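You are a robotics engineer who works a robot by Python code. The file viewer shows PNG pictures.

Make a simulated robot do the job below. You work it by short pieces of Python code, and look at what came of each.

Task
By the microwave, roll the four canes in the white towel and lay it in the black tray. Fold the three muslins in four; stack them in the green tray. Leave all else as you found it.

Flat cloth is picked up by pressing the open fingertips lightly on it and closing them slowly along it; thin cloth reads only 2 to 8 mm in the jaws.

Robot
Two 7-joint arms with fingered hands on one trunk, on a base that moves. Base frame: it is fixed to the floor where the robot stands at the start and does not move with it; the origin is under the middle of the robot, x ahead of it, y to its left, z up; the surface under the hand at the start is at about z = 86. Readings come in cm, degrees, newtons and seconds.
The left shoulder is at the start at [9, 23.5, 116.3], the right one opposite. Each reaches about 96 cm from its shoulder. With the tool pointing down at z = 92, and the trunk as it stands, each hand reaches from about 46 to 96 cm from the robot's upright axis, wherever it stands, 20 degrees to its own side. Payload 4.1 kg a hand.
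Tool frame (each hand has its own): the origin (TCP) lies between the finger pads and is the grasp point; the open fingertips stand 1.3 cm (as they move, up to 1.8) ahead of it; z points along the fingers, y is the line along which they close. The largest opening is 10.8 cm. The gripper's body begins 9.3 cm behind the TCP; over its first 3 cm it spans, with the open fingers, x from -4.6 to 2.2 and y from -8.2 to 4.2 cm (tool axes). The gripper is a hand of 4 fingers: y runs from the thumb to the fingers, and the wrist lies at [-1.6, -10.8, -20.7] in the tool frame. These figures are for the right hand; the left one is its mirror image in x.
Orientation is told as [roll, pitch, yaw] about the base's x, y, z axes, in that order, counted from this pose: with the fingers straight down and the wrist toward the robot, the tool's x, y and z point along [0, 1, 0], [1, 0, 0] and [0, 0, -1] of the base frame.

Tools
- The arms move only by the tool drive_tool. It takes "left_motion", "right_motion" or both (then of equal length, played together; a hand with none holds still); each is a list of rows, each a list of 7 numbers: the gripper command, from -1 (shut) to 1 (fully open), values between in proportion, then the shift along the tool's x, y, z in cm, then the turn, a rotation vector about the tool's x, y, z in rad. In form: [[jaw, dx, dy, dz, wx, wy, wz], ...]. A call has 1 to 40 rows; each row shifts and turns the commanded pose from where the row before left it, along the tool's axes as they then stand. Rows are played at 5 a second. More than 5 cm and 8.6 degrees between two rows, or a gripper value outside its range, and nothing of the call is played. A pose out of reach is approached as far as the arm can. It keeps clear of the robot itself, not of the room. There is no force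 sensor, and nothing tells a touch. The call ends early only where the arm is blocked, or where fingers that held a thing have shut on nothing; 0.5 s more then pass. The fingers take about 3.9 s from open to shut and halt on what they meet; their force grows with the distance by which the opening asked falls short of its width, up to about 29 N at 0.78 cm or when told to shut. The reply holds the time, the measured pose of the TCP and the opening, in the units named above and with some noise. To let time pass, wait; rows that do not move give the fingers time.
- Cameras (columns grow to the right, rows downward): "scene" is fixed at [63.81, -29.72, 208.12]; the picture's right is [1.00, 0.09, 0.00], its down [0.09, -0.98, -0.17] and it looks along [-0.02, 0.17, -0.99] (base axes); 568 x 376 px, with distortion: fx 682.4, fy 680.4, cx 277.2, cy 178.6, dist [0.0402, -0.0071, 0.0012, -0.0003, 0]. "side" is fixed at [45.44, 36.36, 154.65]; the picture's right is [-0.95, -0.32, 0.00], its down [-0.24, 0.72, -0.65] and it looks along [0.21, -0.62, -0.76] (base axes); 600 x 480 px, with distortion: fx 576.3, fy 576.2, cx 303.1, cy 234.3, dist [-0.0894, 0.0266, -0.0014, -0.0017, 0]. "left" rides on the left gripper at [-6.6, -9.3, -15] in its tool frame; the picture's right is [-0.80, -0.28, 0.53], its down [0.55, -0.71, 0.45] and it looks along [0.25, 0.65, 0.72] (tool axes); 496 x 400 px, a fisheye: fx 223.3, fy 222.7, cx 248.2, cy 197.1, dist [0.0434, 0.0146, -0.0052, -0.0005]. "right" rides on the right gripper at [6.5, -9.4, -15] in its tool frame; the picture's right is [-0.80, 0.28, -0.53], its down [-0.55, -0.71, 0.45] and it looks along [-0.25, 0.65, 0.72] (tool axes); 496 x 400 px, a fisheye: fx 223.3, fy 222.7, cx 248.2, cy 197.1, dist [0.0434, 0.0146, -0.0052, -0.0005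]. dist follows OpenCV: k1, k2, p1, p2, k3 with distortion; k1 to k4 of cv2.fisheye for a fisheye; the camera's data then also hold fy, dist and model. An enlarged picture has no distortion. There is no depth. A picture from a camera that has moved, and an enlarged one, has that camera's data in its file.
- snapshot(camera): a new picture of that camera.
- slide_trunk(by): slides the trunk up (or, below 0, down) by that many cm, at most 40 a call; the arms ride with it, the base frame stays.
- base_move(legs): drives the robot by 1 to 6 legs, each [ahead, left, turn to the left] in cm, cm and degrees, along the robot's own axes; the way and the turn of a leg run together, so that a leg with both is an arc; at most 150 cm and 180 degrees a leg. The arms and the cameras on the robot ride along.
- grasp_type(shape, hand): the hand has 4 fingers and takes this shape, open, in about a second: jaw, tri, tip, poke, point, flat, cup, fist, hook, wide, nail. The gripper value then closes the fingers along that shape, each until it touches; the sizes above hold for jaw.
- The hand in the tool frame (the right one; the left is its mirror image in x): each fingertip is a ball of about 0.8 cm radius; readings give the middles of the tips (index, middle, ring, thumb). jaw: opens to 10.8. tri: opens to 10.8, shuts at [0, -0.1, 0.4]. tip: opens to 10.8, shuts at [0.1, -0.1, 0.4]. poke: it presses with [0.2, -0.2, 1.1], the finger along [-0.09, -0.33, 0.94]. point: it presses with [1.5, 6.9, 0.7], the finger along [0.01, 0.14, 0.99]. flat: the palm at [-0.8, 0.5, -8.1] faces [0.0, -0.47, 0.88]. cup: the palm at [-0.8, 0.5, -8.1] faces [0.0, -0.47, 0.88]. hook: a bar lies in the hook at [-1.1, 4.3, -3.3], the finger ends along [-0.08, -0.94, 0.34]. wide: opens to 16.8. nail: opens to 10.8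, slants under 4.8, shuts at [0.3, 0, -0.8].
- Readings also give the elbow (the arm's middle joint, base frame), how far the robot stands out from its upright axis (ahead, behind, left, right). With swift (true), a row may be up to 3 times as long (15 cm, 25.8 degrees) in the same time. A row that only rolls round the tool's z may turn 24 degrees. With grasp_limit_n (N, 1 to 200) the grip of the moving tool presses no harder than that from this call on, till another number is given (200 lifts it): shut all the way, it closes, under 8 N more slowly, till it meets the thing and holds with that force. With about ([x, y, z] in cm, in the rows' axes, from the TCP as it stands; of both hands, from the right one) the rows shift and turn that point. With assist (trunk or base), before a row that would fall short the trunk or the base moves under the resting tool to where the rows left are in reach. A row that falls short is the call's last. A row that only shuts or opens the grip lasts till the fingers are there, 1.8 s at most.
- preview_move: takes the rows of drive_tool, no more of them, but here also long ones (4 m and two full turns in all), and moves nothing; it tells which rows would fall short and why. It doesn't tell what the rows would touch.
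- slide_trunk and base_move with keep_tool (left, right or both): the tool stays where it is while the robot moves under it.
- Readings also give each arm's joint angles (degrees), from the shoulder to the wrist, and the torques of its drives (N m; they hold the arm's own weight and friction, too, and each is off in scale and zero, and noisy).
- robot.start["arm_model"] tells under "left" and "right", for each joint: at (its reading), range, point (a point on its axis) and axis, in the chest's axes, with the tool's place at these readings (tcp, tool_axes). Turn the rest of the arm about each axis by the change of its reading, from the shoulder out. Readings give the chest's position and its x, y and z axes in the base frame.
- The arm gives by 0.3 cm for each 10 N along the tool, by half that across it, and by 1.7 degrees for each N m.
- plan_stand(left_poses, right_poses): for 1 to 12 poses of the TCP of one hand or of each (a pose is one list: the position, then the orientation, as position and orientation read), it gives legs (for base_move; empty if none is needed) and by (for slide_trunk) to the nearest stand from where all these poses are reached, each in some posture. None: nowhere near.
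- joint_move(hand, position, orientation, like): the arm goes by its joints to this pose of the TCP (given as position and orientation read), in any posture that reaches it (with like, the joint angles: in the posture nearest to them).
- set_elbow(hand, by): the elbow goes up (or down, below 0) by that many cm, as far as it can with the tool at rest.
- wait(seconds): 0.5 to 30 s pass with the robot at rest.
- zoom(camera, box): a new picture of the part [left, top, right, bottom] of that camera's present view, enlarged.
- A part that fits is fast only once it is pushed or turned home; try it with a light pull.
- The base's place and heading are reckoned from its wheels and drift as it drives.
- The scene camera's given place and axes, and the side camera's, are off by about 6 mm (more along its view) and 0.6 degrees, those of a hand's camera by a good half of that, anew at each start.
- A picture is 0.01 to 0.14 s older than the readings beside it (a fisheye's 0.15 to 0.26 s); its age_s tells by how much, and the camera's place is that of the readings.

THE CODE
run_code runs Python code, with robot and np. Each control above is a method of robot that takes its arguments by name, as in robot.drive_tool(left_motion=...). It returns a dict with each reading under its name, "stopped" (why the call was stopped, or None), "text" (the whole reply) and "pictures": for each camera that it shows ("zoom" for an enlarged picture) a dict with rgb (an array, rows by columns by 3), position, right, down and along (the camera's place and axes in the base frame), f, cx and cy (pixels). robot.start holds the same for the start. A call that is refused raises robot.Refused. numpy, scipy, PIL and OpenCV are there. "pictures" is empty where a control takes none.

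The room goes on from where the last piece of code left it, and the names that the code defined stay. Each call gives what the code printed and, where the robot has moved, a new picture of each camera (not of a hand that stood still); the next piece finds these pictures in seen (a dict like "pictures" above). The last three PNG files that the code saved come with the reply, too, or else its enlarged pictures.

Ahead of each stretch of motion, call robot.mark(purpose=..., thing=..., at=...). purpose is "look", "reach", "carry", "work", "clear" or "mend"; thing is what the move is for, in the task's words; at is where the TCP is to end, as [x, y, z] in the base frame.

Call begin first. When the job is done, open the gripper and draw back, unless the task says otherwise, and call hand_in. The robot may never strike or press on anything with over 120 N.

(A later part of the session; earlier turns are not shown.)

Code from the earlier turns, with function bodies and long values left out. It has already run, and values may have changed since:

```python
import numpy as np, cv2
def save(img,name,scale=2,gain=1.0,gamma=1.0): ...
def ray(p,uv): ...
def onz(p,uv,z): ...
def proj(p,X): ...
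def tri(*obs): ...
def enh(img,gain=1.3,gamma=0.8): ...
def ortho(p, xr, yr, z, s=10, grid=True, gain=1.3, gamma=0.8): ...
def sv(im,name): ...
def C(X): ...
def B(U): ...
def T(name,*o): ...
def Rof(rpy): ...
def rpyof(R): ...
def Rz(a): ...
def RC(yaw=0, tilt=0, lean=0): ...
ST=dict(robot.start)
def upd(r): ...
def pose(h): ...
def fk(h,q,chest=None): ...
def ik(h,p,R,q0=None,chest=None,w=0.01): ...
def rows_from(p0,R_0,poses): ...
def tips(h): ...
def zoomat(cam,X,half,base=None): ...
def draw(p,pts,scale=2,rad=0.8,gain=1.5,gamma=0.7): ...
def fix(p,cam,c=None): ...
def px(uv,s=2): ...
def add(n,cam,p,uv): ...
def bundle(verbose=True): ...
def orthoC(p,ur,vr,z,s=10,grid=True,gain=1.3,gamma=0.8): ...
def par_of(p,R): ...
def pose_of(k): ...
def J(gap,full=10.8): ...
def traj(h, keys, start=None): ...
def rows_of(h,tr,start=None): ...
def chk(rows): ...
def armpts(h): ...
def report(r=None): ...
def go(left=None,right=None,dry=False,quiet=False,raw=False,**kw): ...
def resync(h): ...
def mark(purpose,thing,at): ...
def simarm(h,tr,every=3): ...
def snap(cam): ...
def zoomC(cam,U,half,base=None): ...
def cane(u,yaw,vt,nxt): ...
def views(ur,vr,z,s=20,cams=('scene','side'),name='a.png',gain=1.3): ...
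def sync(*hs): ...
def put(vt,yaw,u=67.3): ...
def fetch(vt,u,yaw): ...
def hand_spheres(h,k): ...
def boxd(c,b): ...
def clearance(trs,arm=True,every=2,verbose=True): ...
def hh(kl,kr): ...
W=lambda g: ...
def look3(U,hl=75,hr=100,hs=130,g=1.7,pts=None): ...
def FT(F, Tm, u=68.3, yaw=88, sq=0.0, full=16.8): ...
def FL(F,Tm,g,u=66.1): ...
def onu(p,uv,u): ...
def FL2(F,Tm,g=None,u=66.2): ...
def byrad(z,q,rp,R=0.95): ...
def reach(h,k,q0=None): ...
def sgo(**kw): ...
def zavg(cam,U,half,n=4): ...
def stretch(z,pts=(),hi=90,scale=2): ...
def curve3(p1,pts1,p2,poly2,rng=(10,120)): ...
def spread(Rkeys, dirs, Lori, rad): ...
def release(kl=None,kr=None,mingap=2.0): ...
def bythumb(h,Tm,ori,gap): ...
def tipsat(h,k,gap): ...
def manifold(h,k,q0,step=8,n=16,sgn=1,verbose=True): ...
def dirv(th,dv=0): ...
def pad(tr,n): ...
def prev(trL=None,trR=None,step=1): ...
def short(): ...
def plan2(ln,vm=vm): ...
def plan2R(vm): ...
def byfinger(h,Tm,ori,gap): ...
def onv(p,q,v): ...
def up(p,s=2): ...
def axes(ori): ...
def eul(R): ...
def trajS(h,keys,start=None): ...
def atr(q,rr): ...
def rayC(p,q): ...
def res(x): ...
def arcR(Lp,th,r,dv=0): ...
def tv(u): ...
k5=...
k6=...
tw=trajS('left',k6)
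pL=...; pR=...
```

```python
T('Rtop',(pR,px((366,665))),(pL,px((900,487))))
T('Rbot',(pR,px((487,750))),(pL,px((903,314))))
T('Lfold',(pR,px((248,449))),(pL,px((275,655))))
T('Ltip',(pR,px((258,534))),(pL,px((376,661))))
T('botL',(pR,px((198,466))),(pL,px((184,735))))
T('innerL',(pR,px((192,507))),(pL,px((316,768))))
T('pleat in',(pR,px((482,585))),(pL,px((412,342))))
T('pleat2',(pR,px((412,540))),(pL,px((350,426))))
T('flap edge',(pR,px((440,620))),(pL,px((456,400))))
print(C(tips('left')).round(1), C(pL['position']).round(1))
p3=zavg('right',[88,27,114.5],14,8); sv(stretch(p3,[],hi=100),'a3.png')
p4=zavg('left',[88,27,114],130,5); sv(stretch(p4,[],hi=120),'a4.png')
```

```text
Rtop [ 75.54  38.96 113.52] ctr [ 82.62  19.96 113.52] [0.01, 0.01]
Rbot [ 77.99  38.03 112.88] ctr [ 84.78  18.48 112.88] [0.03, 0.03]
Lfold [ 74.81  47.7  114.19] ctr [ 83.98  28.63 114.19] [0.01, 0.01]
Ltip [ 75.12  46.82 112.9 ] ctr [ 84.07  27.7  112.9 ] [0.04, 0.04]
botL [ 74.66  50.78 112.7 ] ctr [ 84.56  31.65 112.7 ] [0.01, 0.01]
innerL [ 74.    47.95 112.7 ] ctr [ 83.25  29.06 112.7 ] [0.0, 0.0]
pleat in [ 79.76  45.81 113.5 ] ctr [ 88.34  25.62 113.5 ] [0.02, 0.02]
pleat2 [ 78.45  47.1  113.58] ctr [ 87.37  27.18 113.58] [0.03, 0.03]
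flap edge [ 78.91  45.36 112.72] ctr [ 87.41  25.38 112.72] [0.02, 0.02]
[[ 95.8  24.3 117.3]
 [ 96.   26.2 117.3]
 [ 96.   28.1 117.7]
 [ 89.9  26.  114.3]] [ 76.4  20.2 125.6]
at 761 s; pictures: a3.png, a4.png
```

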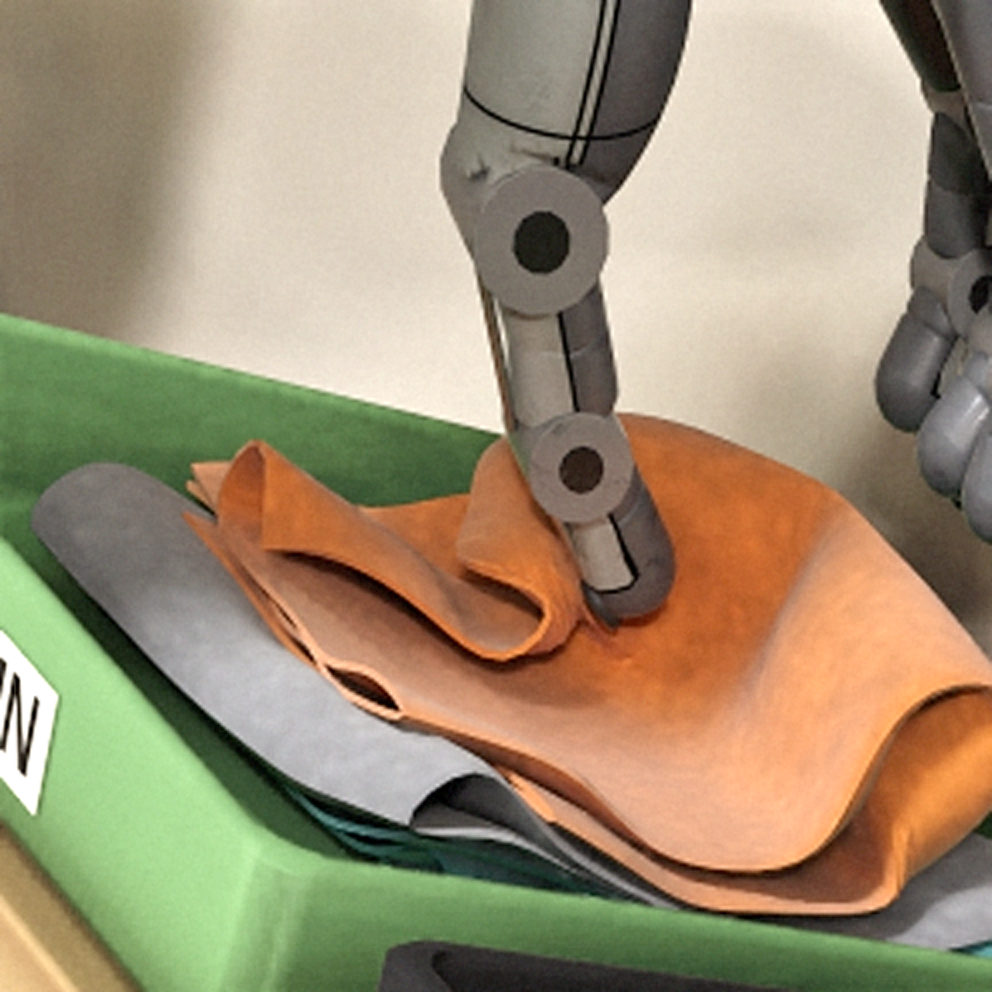

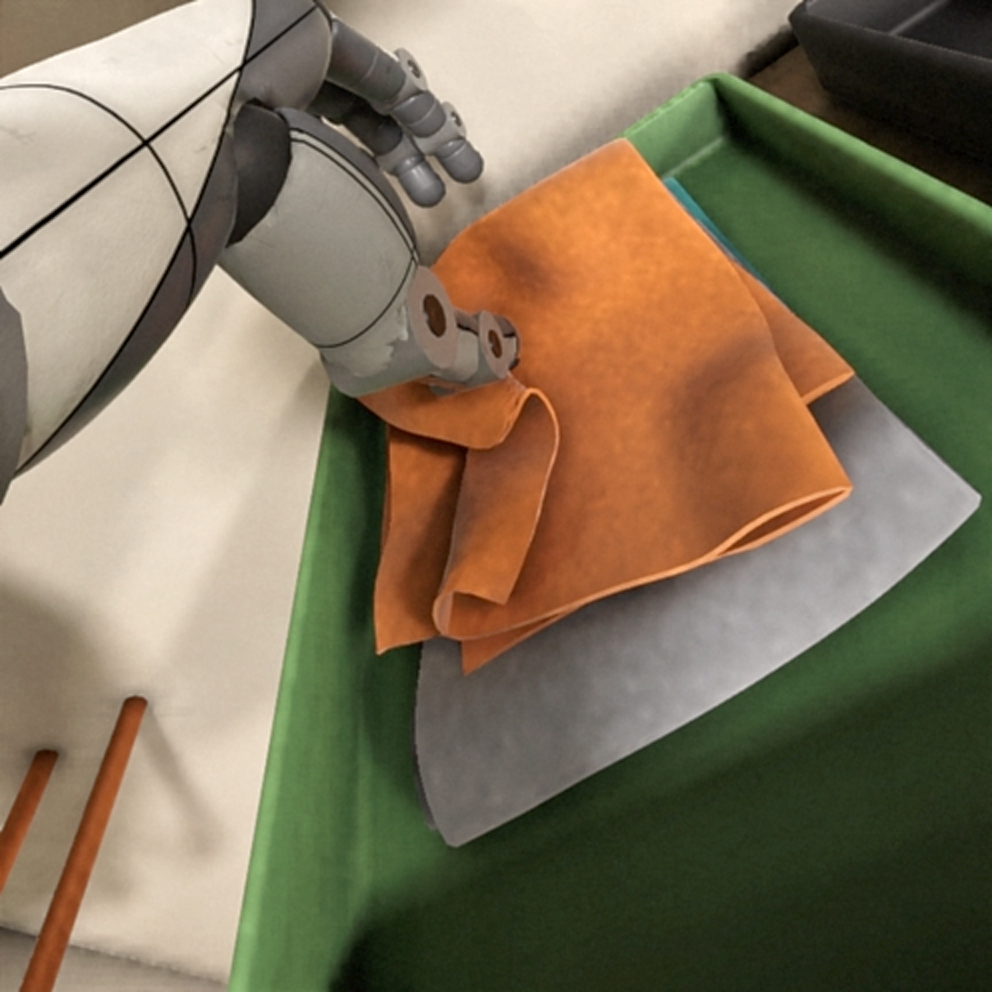

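```python
k7=[(3,bythumb('left',[89.9,25.9,116.8],(-5,33,0),5.2)),(3,bythumb('left',[87.6,27.2,117.3],(-5,35,0),5.2))]
tw=trajS('left',k7); clearance({'left':tw},every=1)
if prev(tw):
    mark('reach','curled edge of the orange muslin',k7[-1][1])
    sgo(left=tw,raw=True)
    pR=zavg('right',[89,25,114],24,6); sv(stretch(pR,[],hi=110),'a1.png')
    pL=zavg('left',[88,26,113.5],80,5); sv(stretch(pL,[],hi=120),'a2.png')
```

```text
close: {('left', 'cab'): (3.2, 2, 9)} hands (46.4, 2, (np.int64(10), np.int64(4)))
['every row is in reach']
t 762.8 wall 15.1 stopped None
left [ 90.1  26.7 119.4  -4.8  34.6  -0.2] err [-0.14  0.04 -0.14  0.2  -0.4  -0.2 ] gap 5.11 elbow [ 42.  29. 110.] q [66.8, 39.1, -0.3, 61.7, 22.4, -59.9, 9.2]
right [ 60.9 -27.8 119.   41.9  10.   13.7] err [-0.05  0.18  0.03 -0.1  -0.   -0.3 ] gap 4.54 elbow [ 26. -46. 118.] q [80.5, 39.1, -25.8, 72.8, 92.5, -86.5, -3.5]
at 763 s; pictures: scene, left, side, a1.png, a2.png
```

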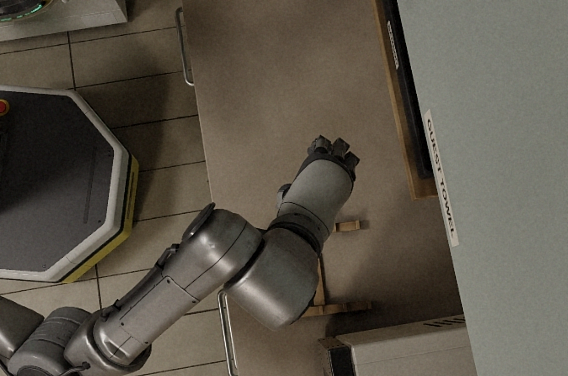

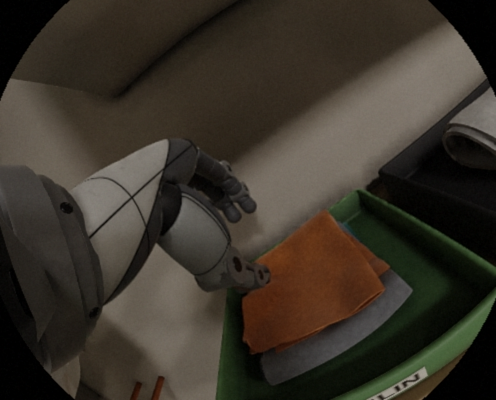

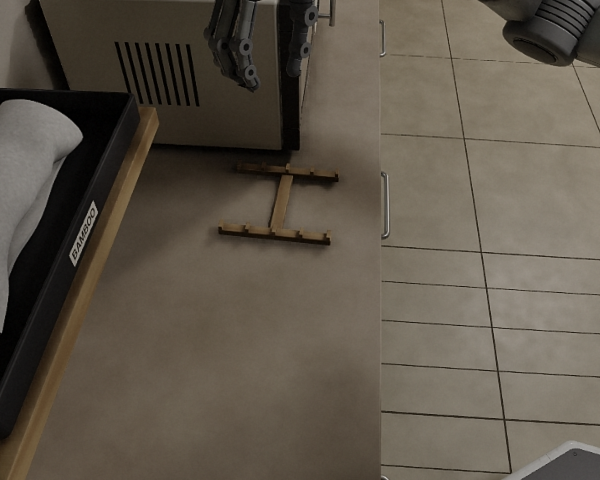

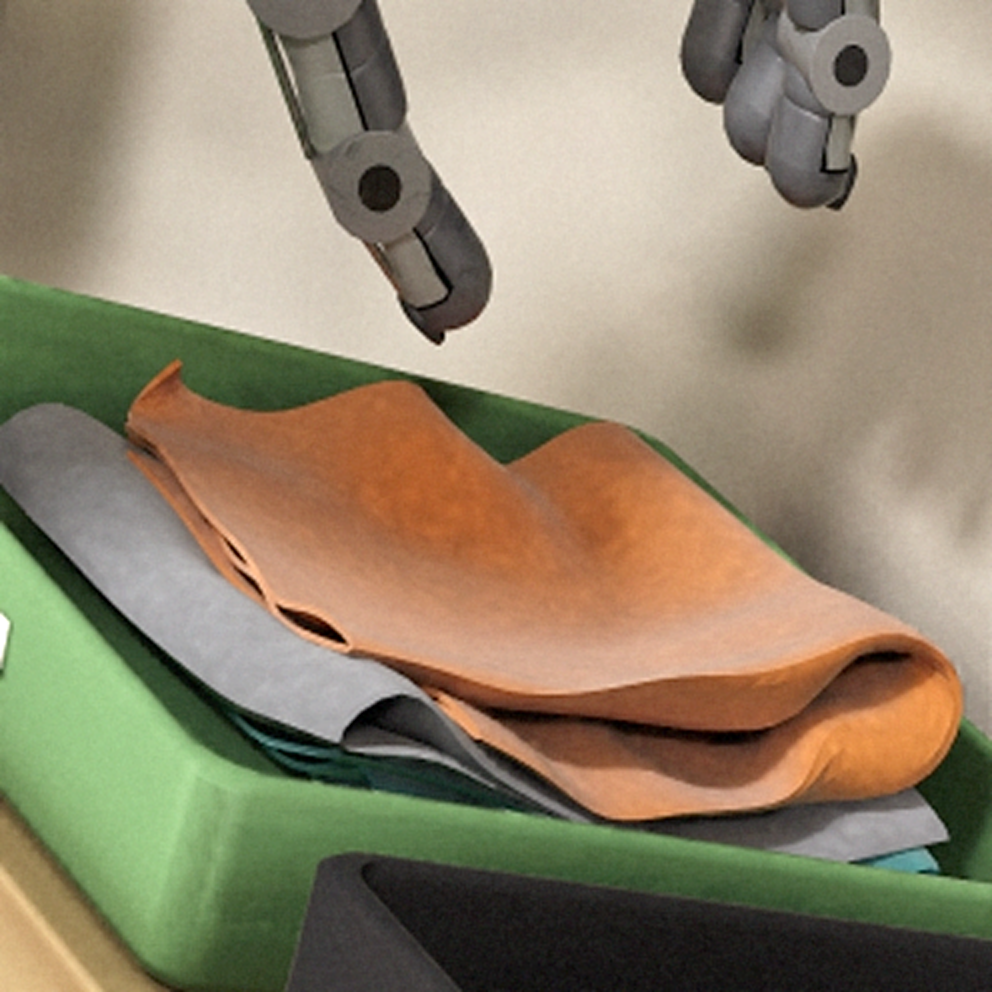

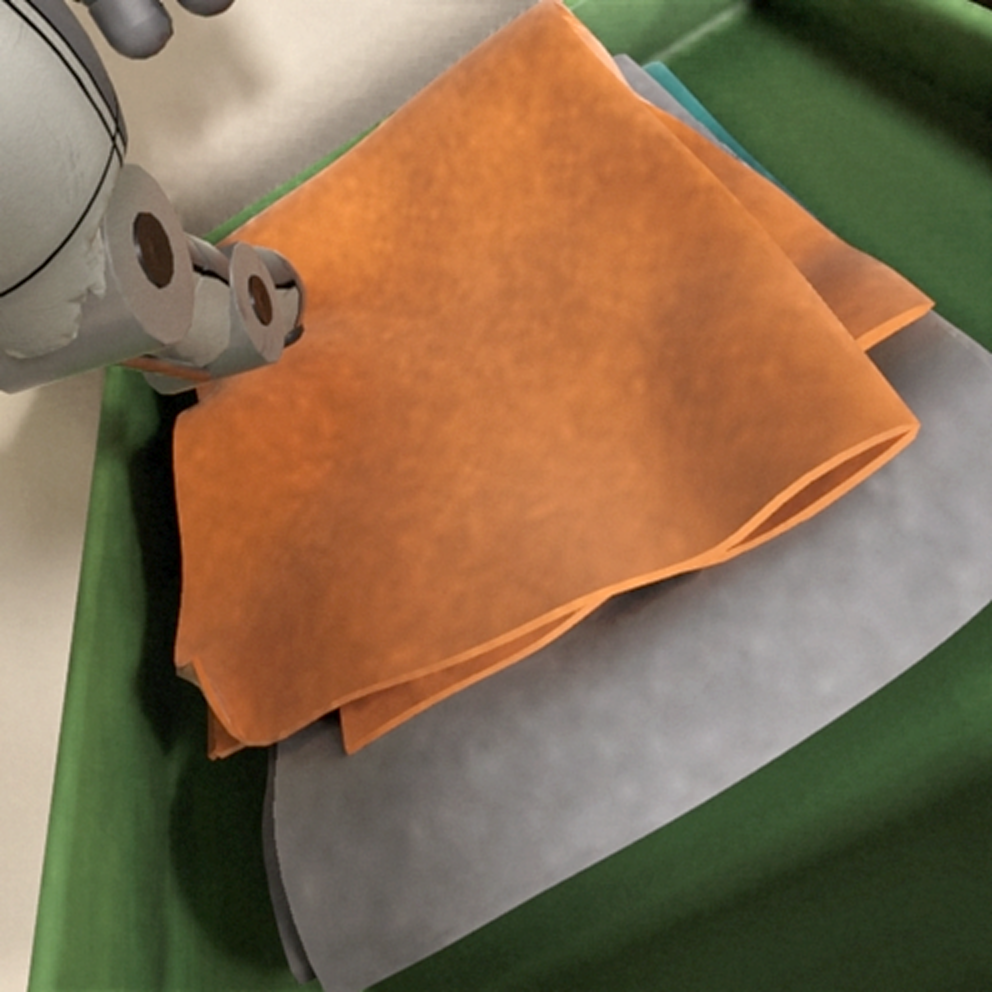

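```python
T('Rtop',(pR,px((350,650))),(pL,px((918,428))))
T('Rbot',(pR,px((475,738))),(pL,px((933,304))))
T('Ltip',(pR,px((178,361))),(pL,px((192,660))))
T('Lcorner',(pR,px((128,415))),(pL,px((245,745))))
T('innerL',(pR,px((127,451))),(pL,px((349,753))))
T('Lhump',(pR,px((405,381))),(pL,px((176,425))))
pL2=zavg('left',[89,25,113.5],120,5); sv(stretch(pL2,[],hi=120),'a3.png')
print('spine R nose',C(onv(pR,px((960,700))[None],18.3)).round(1),'top',C(onv(pR,px((890,622))[None],18.3)).round(1))
print('spine L top',C(onv(pR,px((605,423))[None],31)).round(1),'dip',C(onv(pR,px((505,463))[None],31.3)).round(1))
print('grey far R',C(onz(pR,px((946,840))[None],112.2)).round(1))
```

```text
Rtop [ 75.85  38.98 113.47] ctr [ 82.92  19.91 113.47] [0.0, 0.0]
Rbot [ 77.99  38.04 112.97] ctr [ 84.78  18.49 112.97] [0.03, 0.03]
Ltip [ 75.18  50.5  113.74] ctr [ 85.    31.26 113.74] [0.01, 0.01]
Lcorner [ 74.36  49.96 112.76] ctr [ 84.08  30.93 112.76] [0.0, 0.0]
innerL [ 73.96  47.98 112.75] ctr [ 83.22  29.1  112.75] [0.01, 0.01]
Lhump [ 79.74  51.64 114.31] ctr [ 89.7   31.29 114.31] [0.01, 0.01]
spine R nose [ 84.8  -1.8 119.3] top [ 83.8  -1.6 119.5]
spine L top [ 91.2   9.7 117.3] dip [ 90.8  10.1 116.5]
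grey far R [[ 96.   19.4 112.2]]
at 763 s; pictures: a3.png
```

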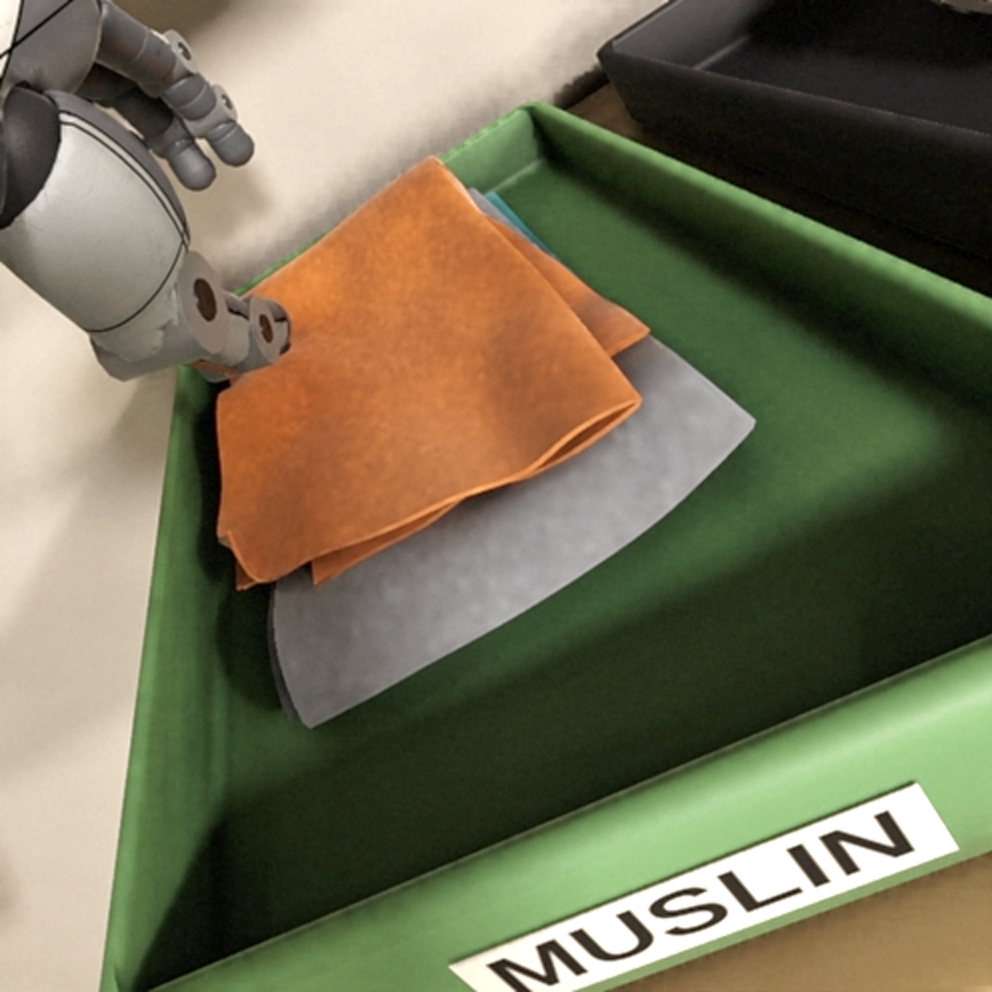

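```python
for n,q,v in(('R nose',(960,700),18.3),('R top',(890,622),18.5),('R bottom',(880,800),18.3),('R edge mid top',(650,682),19.2),('R edge mid bot',(620,820),18.4),('L top',(605,423),31),('dip',(505,463),31.3),('mid top',(810,578),22)):
    print(n,np.round(onv(pR,px(q)[None],v),1))
T('spineR',(pR,px((925,640))),(pL2,px((434,157))))
```

```text
R nose [ 82.8  18.3 119.3]
R top [ 81.9  18.5 119.4]
R bottom [ 82.8  18.3 118.1]
R edge mid top [ 80.7  19.2 118.2]
R edge mid bot [ 80.6  18.4 117.6]
L top [ 86.3  31.  117.3]
dip [ 85.8  31.3 116.5]
mid top [ 84.   22.  118.5]
spineR [ 86.76  41.31 115.54] ctr [ 94.08  19.59 115.54] [0.02, 0.02]
at 763 s; pictures: none, as the robot has not moved
```

```python
for n,q,v in(('R nose',(960,700),19.3),('R top',(890,622),19.5),('R bottom',(880,800),19),('R edge mid top',(650,682),19.6),('R edge mid bot',(620,820),18.4),('L top',(605,423),31),('dip',(505,463),31.3),('mid top',(810,578),22)):
    print(n,np.round(onv(pR,q,v),1))
p=zavg('right',[90,25,113],30,8); sv(stretch(p,[],hi=110),'a1.png')
```

```text
R nose [ 95.5  19.3 115.1]
R top [ 93.1  19.5 116.3]
R bottom [ 94.   19.  113.3]
R edge mid top [ 88.8  19.6 114.2]
R edge mid bot [ 87.7  18.4 112.3]
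L top [ 94.3  31.  114.7]
dip [ 92.3  31.3 114. ]
mid top [ 93.2  22.  115.9]
at 763 s; pictures: a1.png
```

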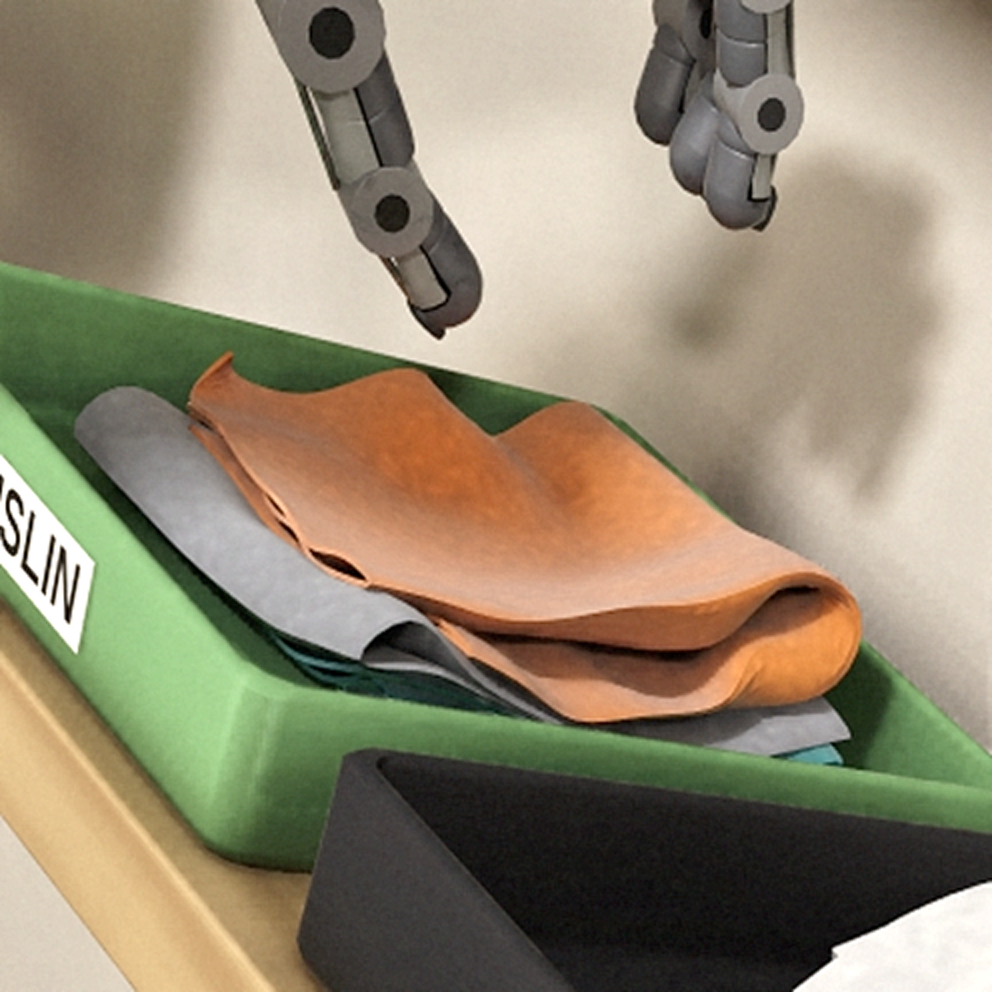

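```python
g=1.3
kp=[(8,[91.6,21.4,118.4,-3,29,0,J(g)]),(5,[92.2,21.2,113.9,-3,17,0,J(g)]),(1,[92.2,21.2,113.9,-3,17,0,J(g)]),(5,[91.4,21.4,118.6,-3,30,0,J(g)])]
tw=trajS('left',kp); clearance({'left':tw},every=1)
print(tipsat('left',kp[0][1],g).round(1)); print(tipsat('left',kp[1][1],g).round(1))
ok=prev(tw)
```

```text
close: {('left', 'cab'): (2.3, 8, 9)} hands (41.8, 18, (np.int64(10), np.int64(4)))
[[ 93.   20.4 118.7]
 [ 93.1  22.3 118.7]
 [ 93.   24.1 119.1]
 [ 90.4  21.5 117.4]]
[[ 93.6  20.2 113.9]
 [ 93.7  22.1 113.9]
 [ 93.7  23.9 114.3]
 [ 90.8  21.3 113.2]]
['every row is in reach']
at 763 s; pictures: scene, side
```

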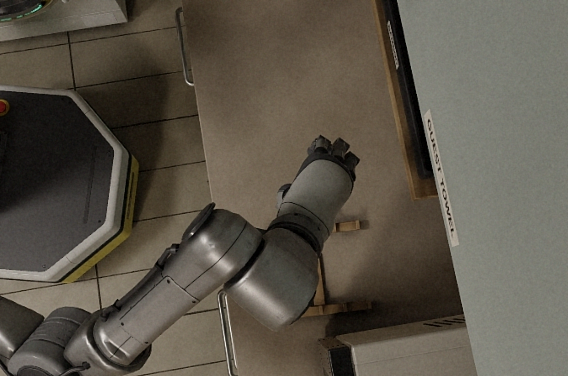

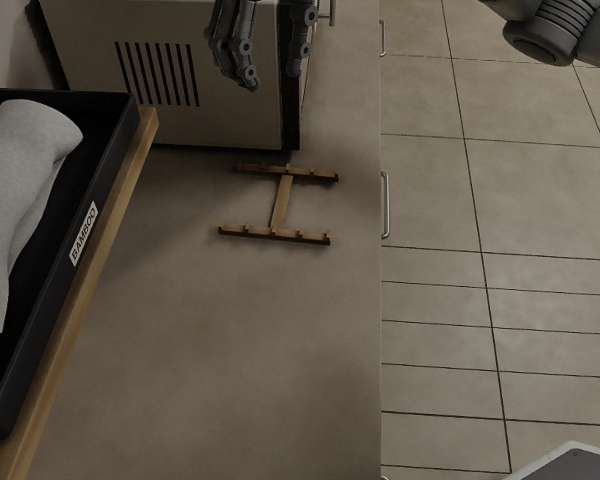

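```python
mark('work','orange muslin (pat the fold flat)',kp[1][1])
sgo(left=tw,raw=True)
pR=zavg('right',[90,25,113],28,8); sv(stretch(pR,[],hi=110),'a1.png')
pL=zavg('left',[89,25,113.5],120,5); sv(stretch(pL,[],hi=120),'a2.png')
```

```text
t 767.1 wall 20.6 stopped None
left [ 91.4  21.4 118.5  -3.   29.7   0.3] err [-0.02  0.01 -0.12 -0.   -0.3   0.3 ] gap 1.39 elbow [ 43.  25. 112.] q [72.8, 34.5, -4.2, 53.4, 16.8, -61.5, 13.5]
right [ 60.9 -27.9 119.   41.9  10.   13.7] err [-0.06  0.13  0.03 -0.1  -0.   -0.3 ] gap 4.54 elbow [ 26. -46. 118.] q [80.5, 39.1, -25.8, 72.9, 92.5, -86.5, -3.4]
at 767 s; pictures: scene, left, side, a1.png, a2.png
```

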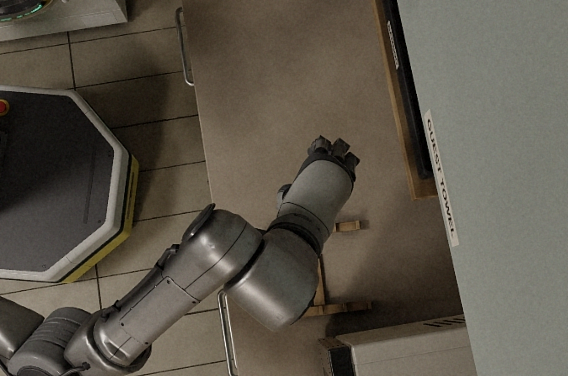

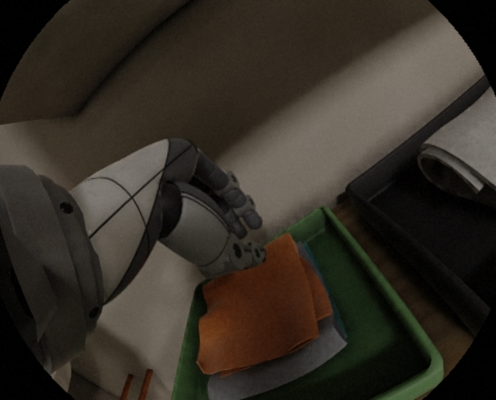

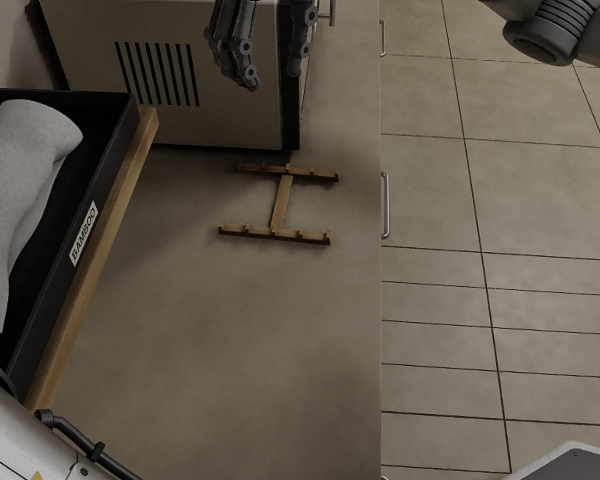

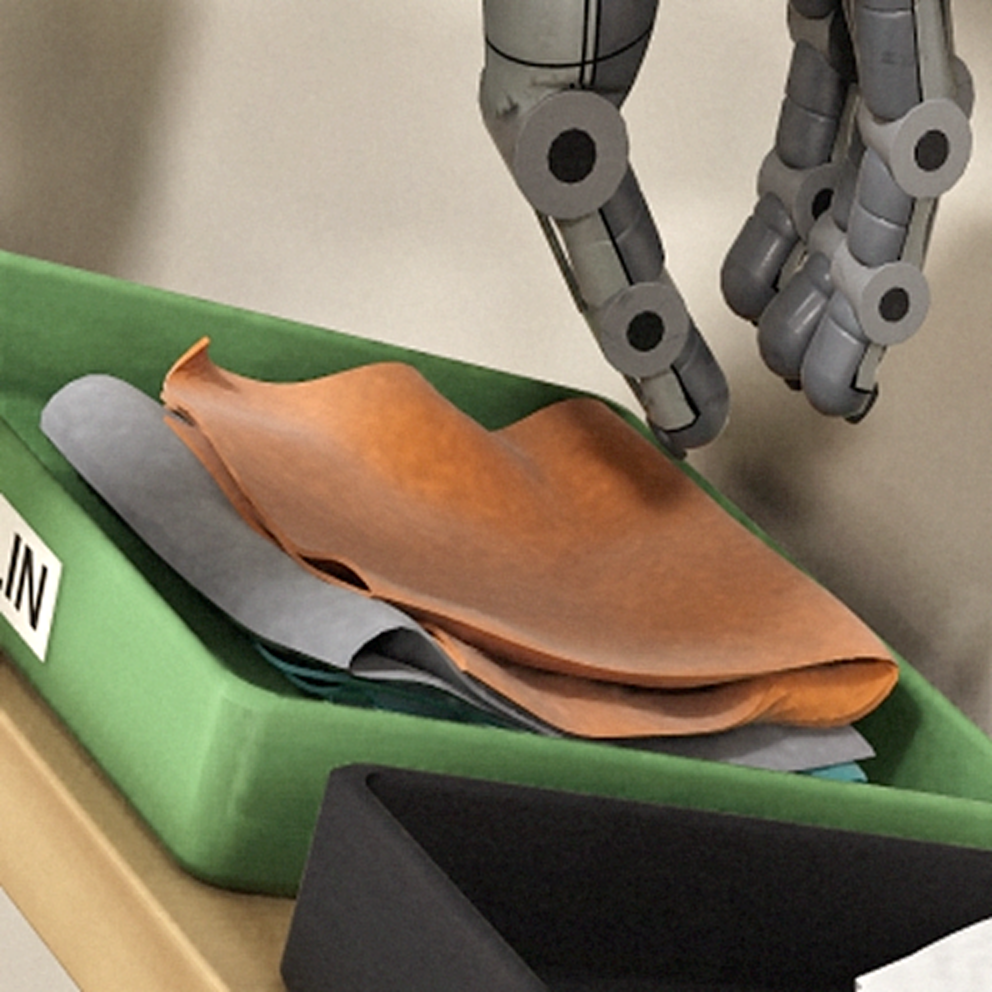

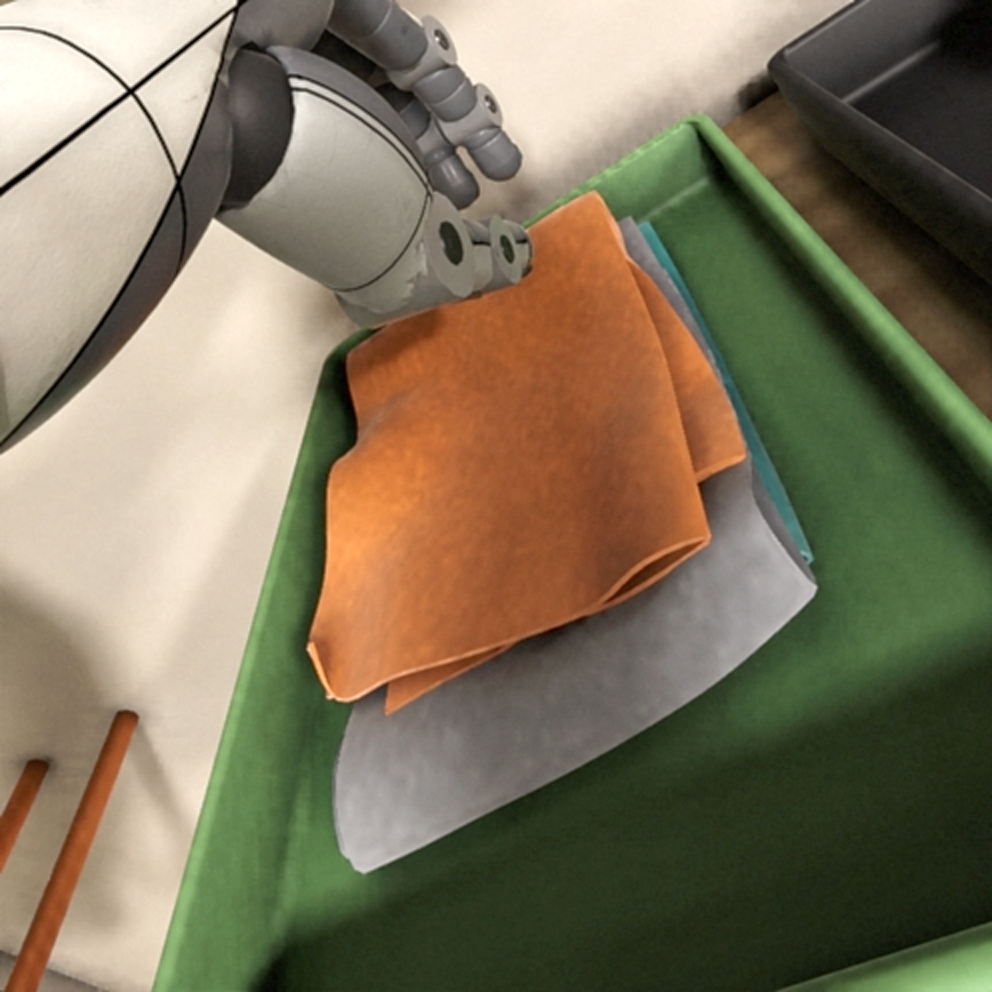

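```python
T('spineR',(pR,px((890,662))),(pL,px((595,191))))
T('Rtop',(pR,px((370,590))),(pL,px((709,541))))
T('Rbot',(pR,px((467,670))),(pL,px((745,457))))
T('Ltip',(pR,px((208,338))),(pL,px((312,644))))
T('spineL',(pR,px((590,400))),(pL,px((348,360))))
T('tray farR',(pR,px((1,1))),(pL,px((700,117)))) if False else None
print('far-right rim corner',C(onz(pL,px((700,117))[None],113.2)).round(1),'far-left',C(onz(pL,px((335,348))[None],113.2)).round(1))
print('grey front',C(onz(pL,px((362,872))[None],113)).round(1),C(onz(pL,px((817,588))[None],112.4)).round(1))
print(ST.keys())
```

```text
spineR [ 88.21  41.22 114.22] ctr [ 95.46  19.16 114.22] [0.03, 0.03]
Rtop [ 76.08  38.83 113.53] ctr [ 83.11  19.71 113.53] [0.0, 0.0]
Rbot [ 78.03  38.   112.85] ctr [ 84.81  18.44 112.85] [0.02, 0.02]
Ltip [ 75.14  50.14 113.83] ctr [ 84.88  30.92 113.83] [0.02, 0.02]
spineL [ 84.77  53.32 114.14] ctr [ 94.99  31.73 114.14] [0.01, 0.01]
far-right rim corner [[ 97.6  14.2 113.2]] far-left [[ 97.9  34.1 113.2]]
grey front [[ 80.8  29.  113. ]] [[ 82.2  18.3 112.4]]
dict_keys(['stopped', 'text', 'time', 'left_position', 'left_orientation', 'left_finger_gap', 'left_shape', 'left_fingertips', 'left_joint angles', 'left_joint torques', 'left_elbow', 'right_position', 'right_orientation', 'right_finger_gap', 'right_shape', 'right_fingertips', 'right_joint angles', 'right_joint torques', 'right_elbow', 'trunk travel left (down, up)', 'robot x, y, heading', 'stands out', 'chest position', 'chest axes', 'pictures', 'arm_model', "left joints allow a turn about the tool's z of", "right joints allow a turn about the tool's z of", 'stopped in row 5 (right hand)', 'stopped in row 16 (right hand)', 'stopped in row 6 (right hand)', 'taken', 'stopped in row 10 (left hand)', 'left hand out of reach, approached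 as far as the arm can'])
at 767 s; pictures: none, as the robot has not moved
```

```python
kl=[(4,[86,21.6,121,-3,35,0,J(3.4)]),(8,[70,22,122.5,-5,28,0,J(7.8)]),(6,[60,22,121,-8,22,0,1])]
kr=[(18,[56,-28,120,36,12,8,1])]
tl=trajS('left',kl); trr=trajS('right',kr)
clearance({'left':tl,'right':trr},every=1)
if prev(tl,trr):
    mark('clear','hands, away from the trays',kl[-1][1])
    sgo(left=tl,right=trr,raw=True)
    p1=zavg('left',[88,24,112.5],55,6); sv(stretch(p1,[],hi=120),'a1.png')
    p2=zavg('right',[88,-10,112.5],85,6); sv(stretch(p2,[],hi=150),'a2.png')
    p3=zavg('left',[88,-10,112.5],75,6); sv(stretch(p3,[],hi=150),'a3.png')
```

```text
close: {('left', 'cab'): (2.4, 0, 9)} hands (40.8, 4, (np.int64(10), np.int64(4)))
['every row is in reach']
t 771.8 wall 7.2 stopped None
left [ 59.9  22.  121.   -7.6  22.   -0.2] err [-0.06 -0.03 -0.03  0.4  -0.   -0.2 ] gap 10.42 elbow [ 38.  37. 104.] q [51.8, 47.2, 4.3, 125.2, 37.9, -114.1, 34.7]
right [ 55.9 -28.  119.9  36.1  12.    8.1] err [-0.11 -0.   -0.09  0.1   0.    0.1 ] gap 10.58 elbow [ 22. -51. 115.] q [73.9, 46.2, -24.5, 95.1, 86.4, -83.1, 11.4]
at 772 s; pictures: scene, right, left, side, a1.png, a2.png, a3.png
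```

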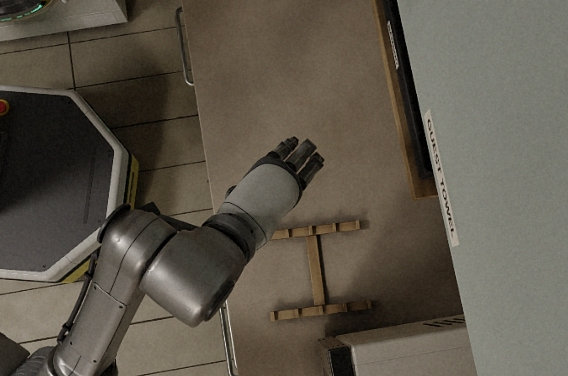

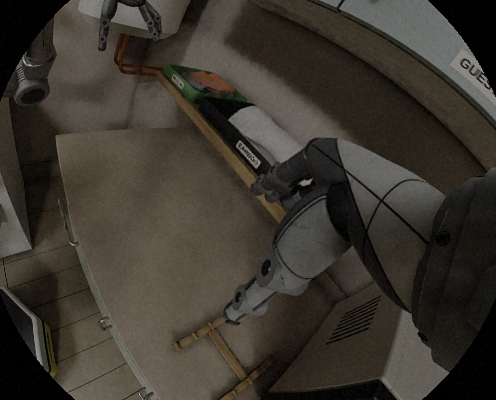

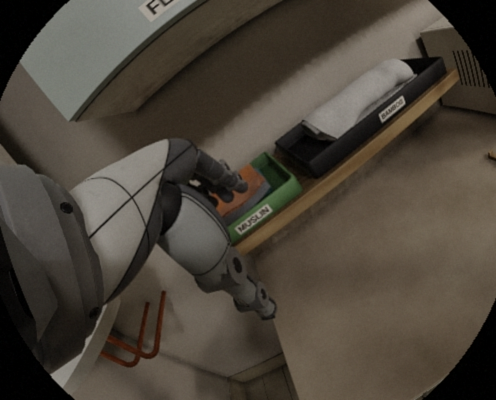

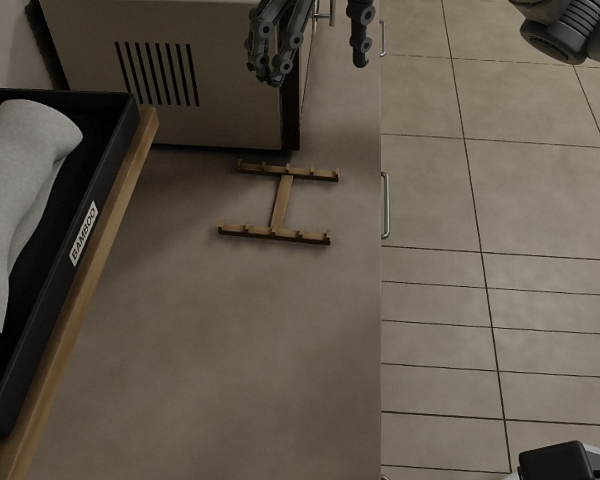

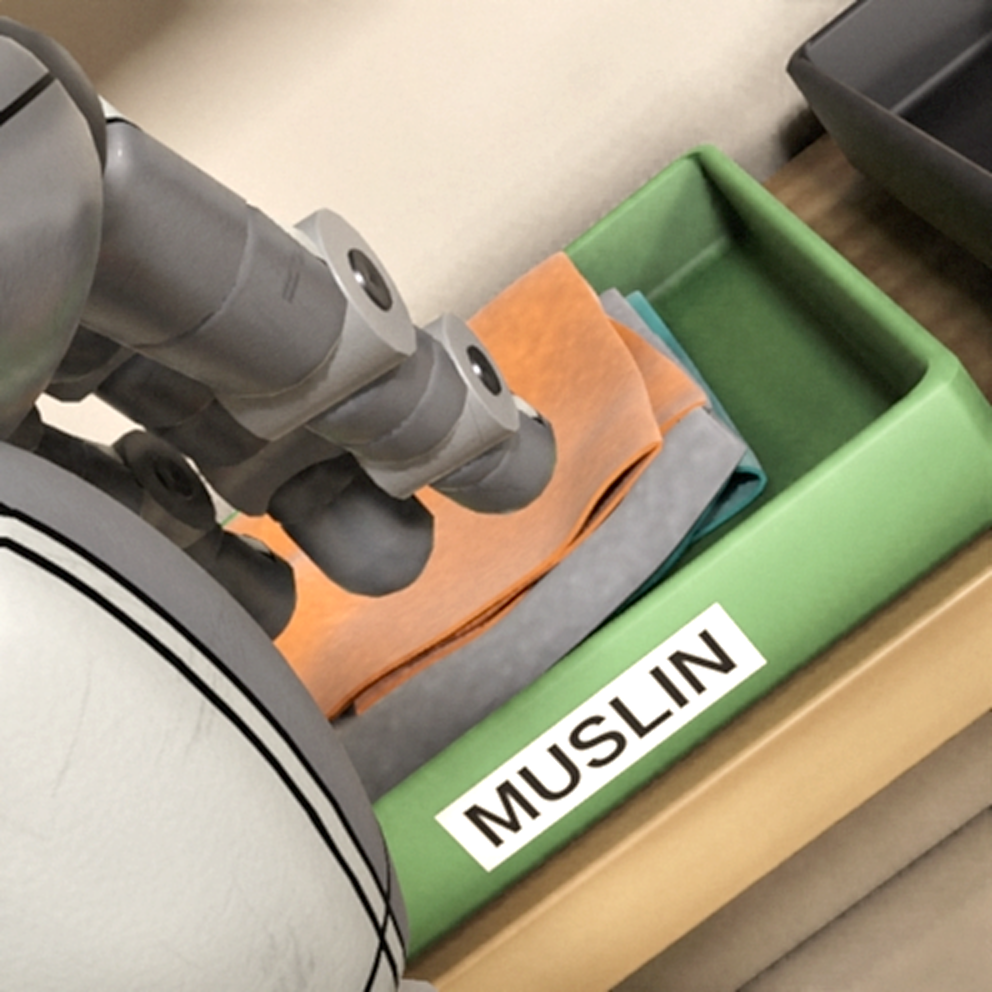

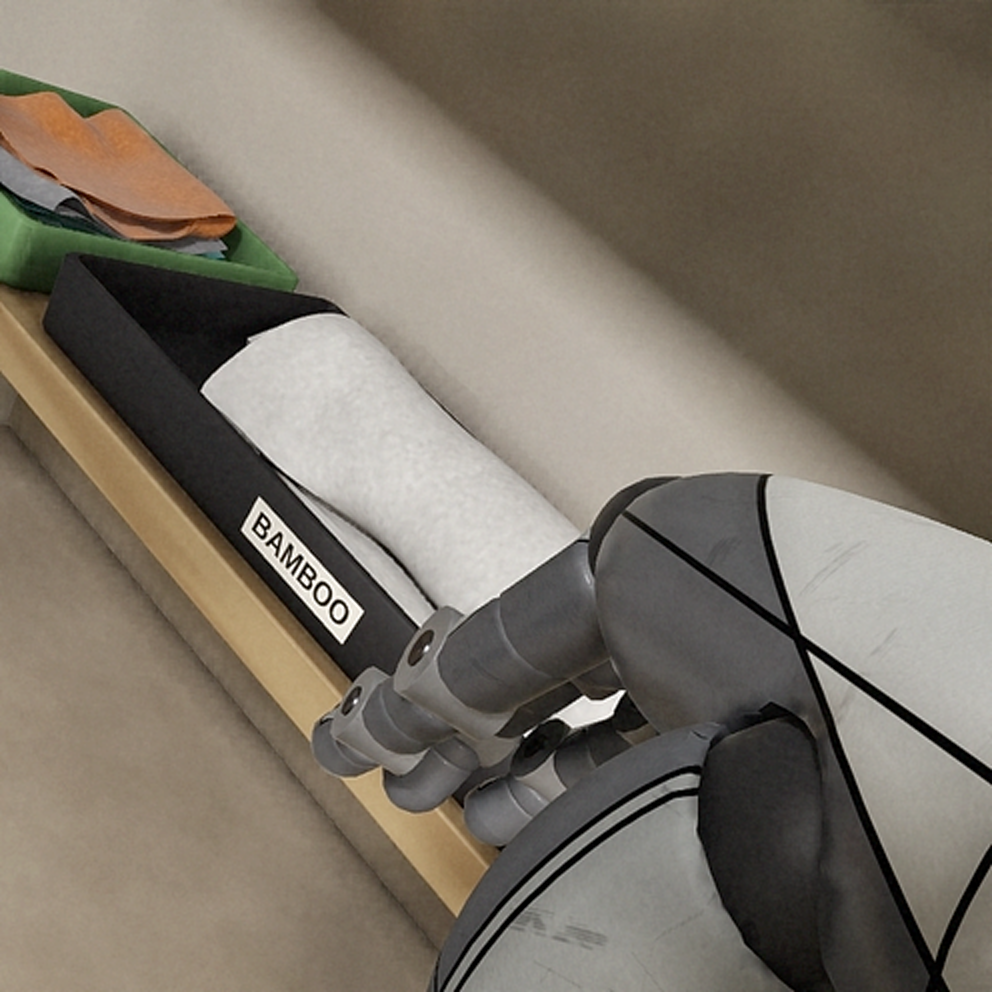

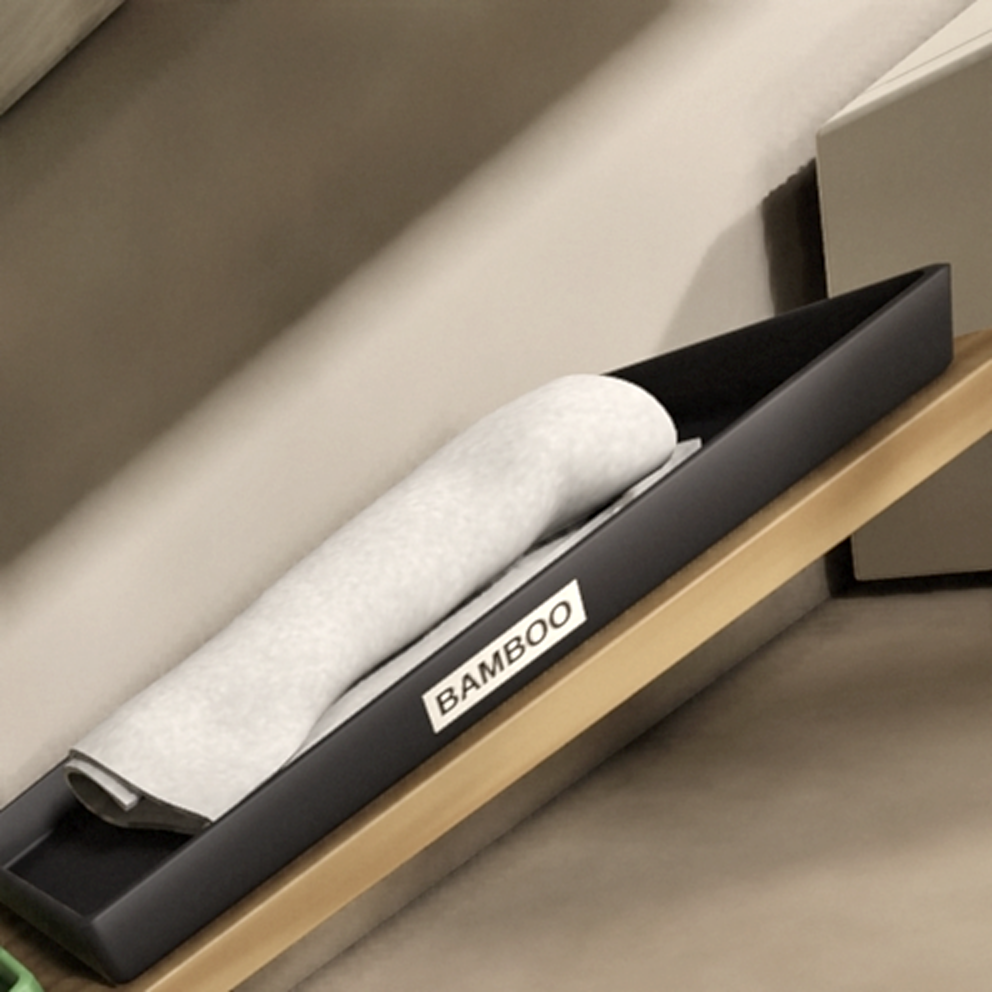

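```python
from PIL import Image
s0=robot.start['pictures']
for cam in('scene','side'):
    a=s0[cam]['rgb']; b=snap(cam)['rgb']
    im=np.hstack([a,b]).astype(float); im=(255*(np.clip(im/200,0,1))**0.8).astype(np.uint8)
    Image.fromarray(im).resize((int(im.shape[1]*1.4),int(im.shape[0]*1.4))).save(f'cmp_{cam}.png')
```

```text
at 772 s; pictures: cmp_scene.png, cmp_side.png
```

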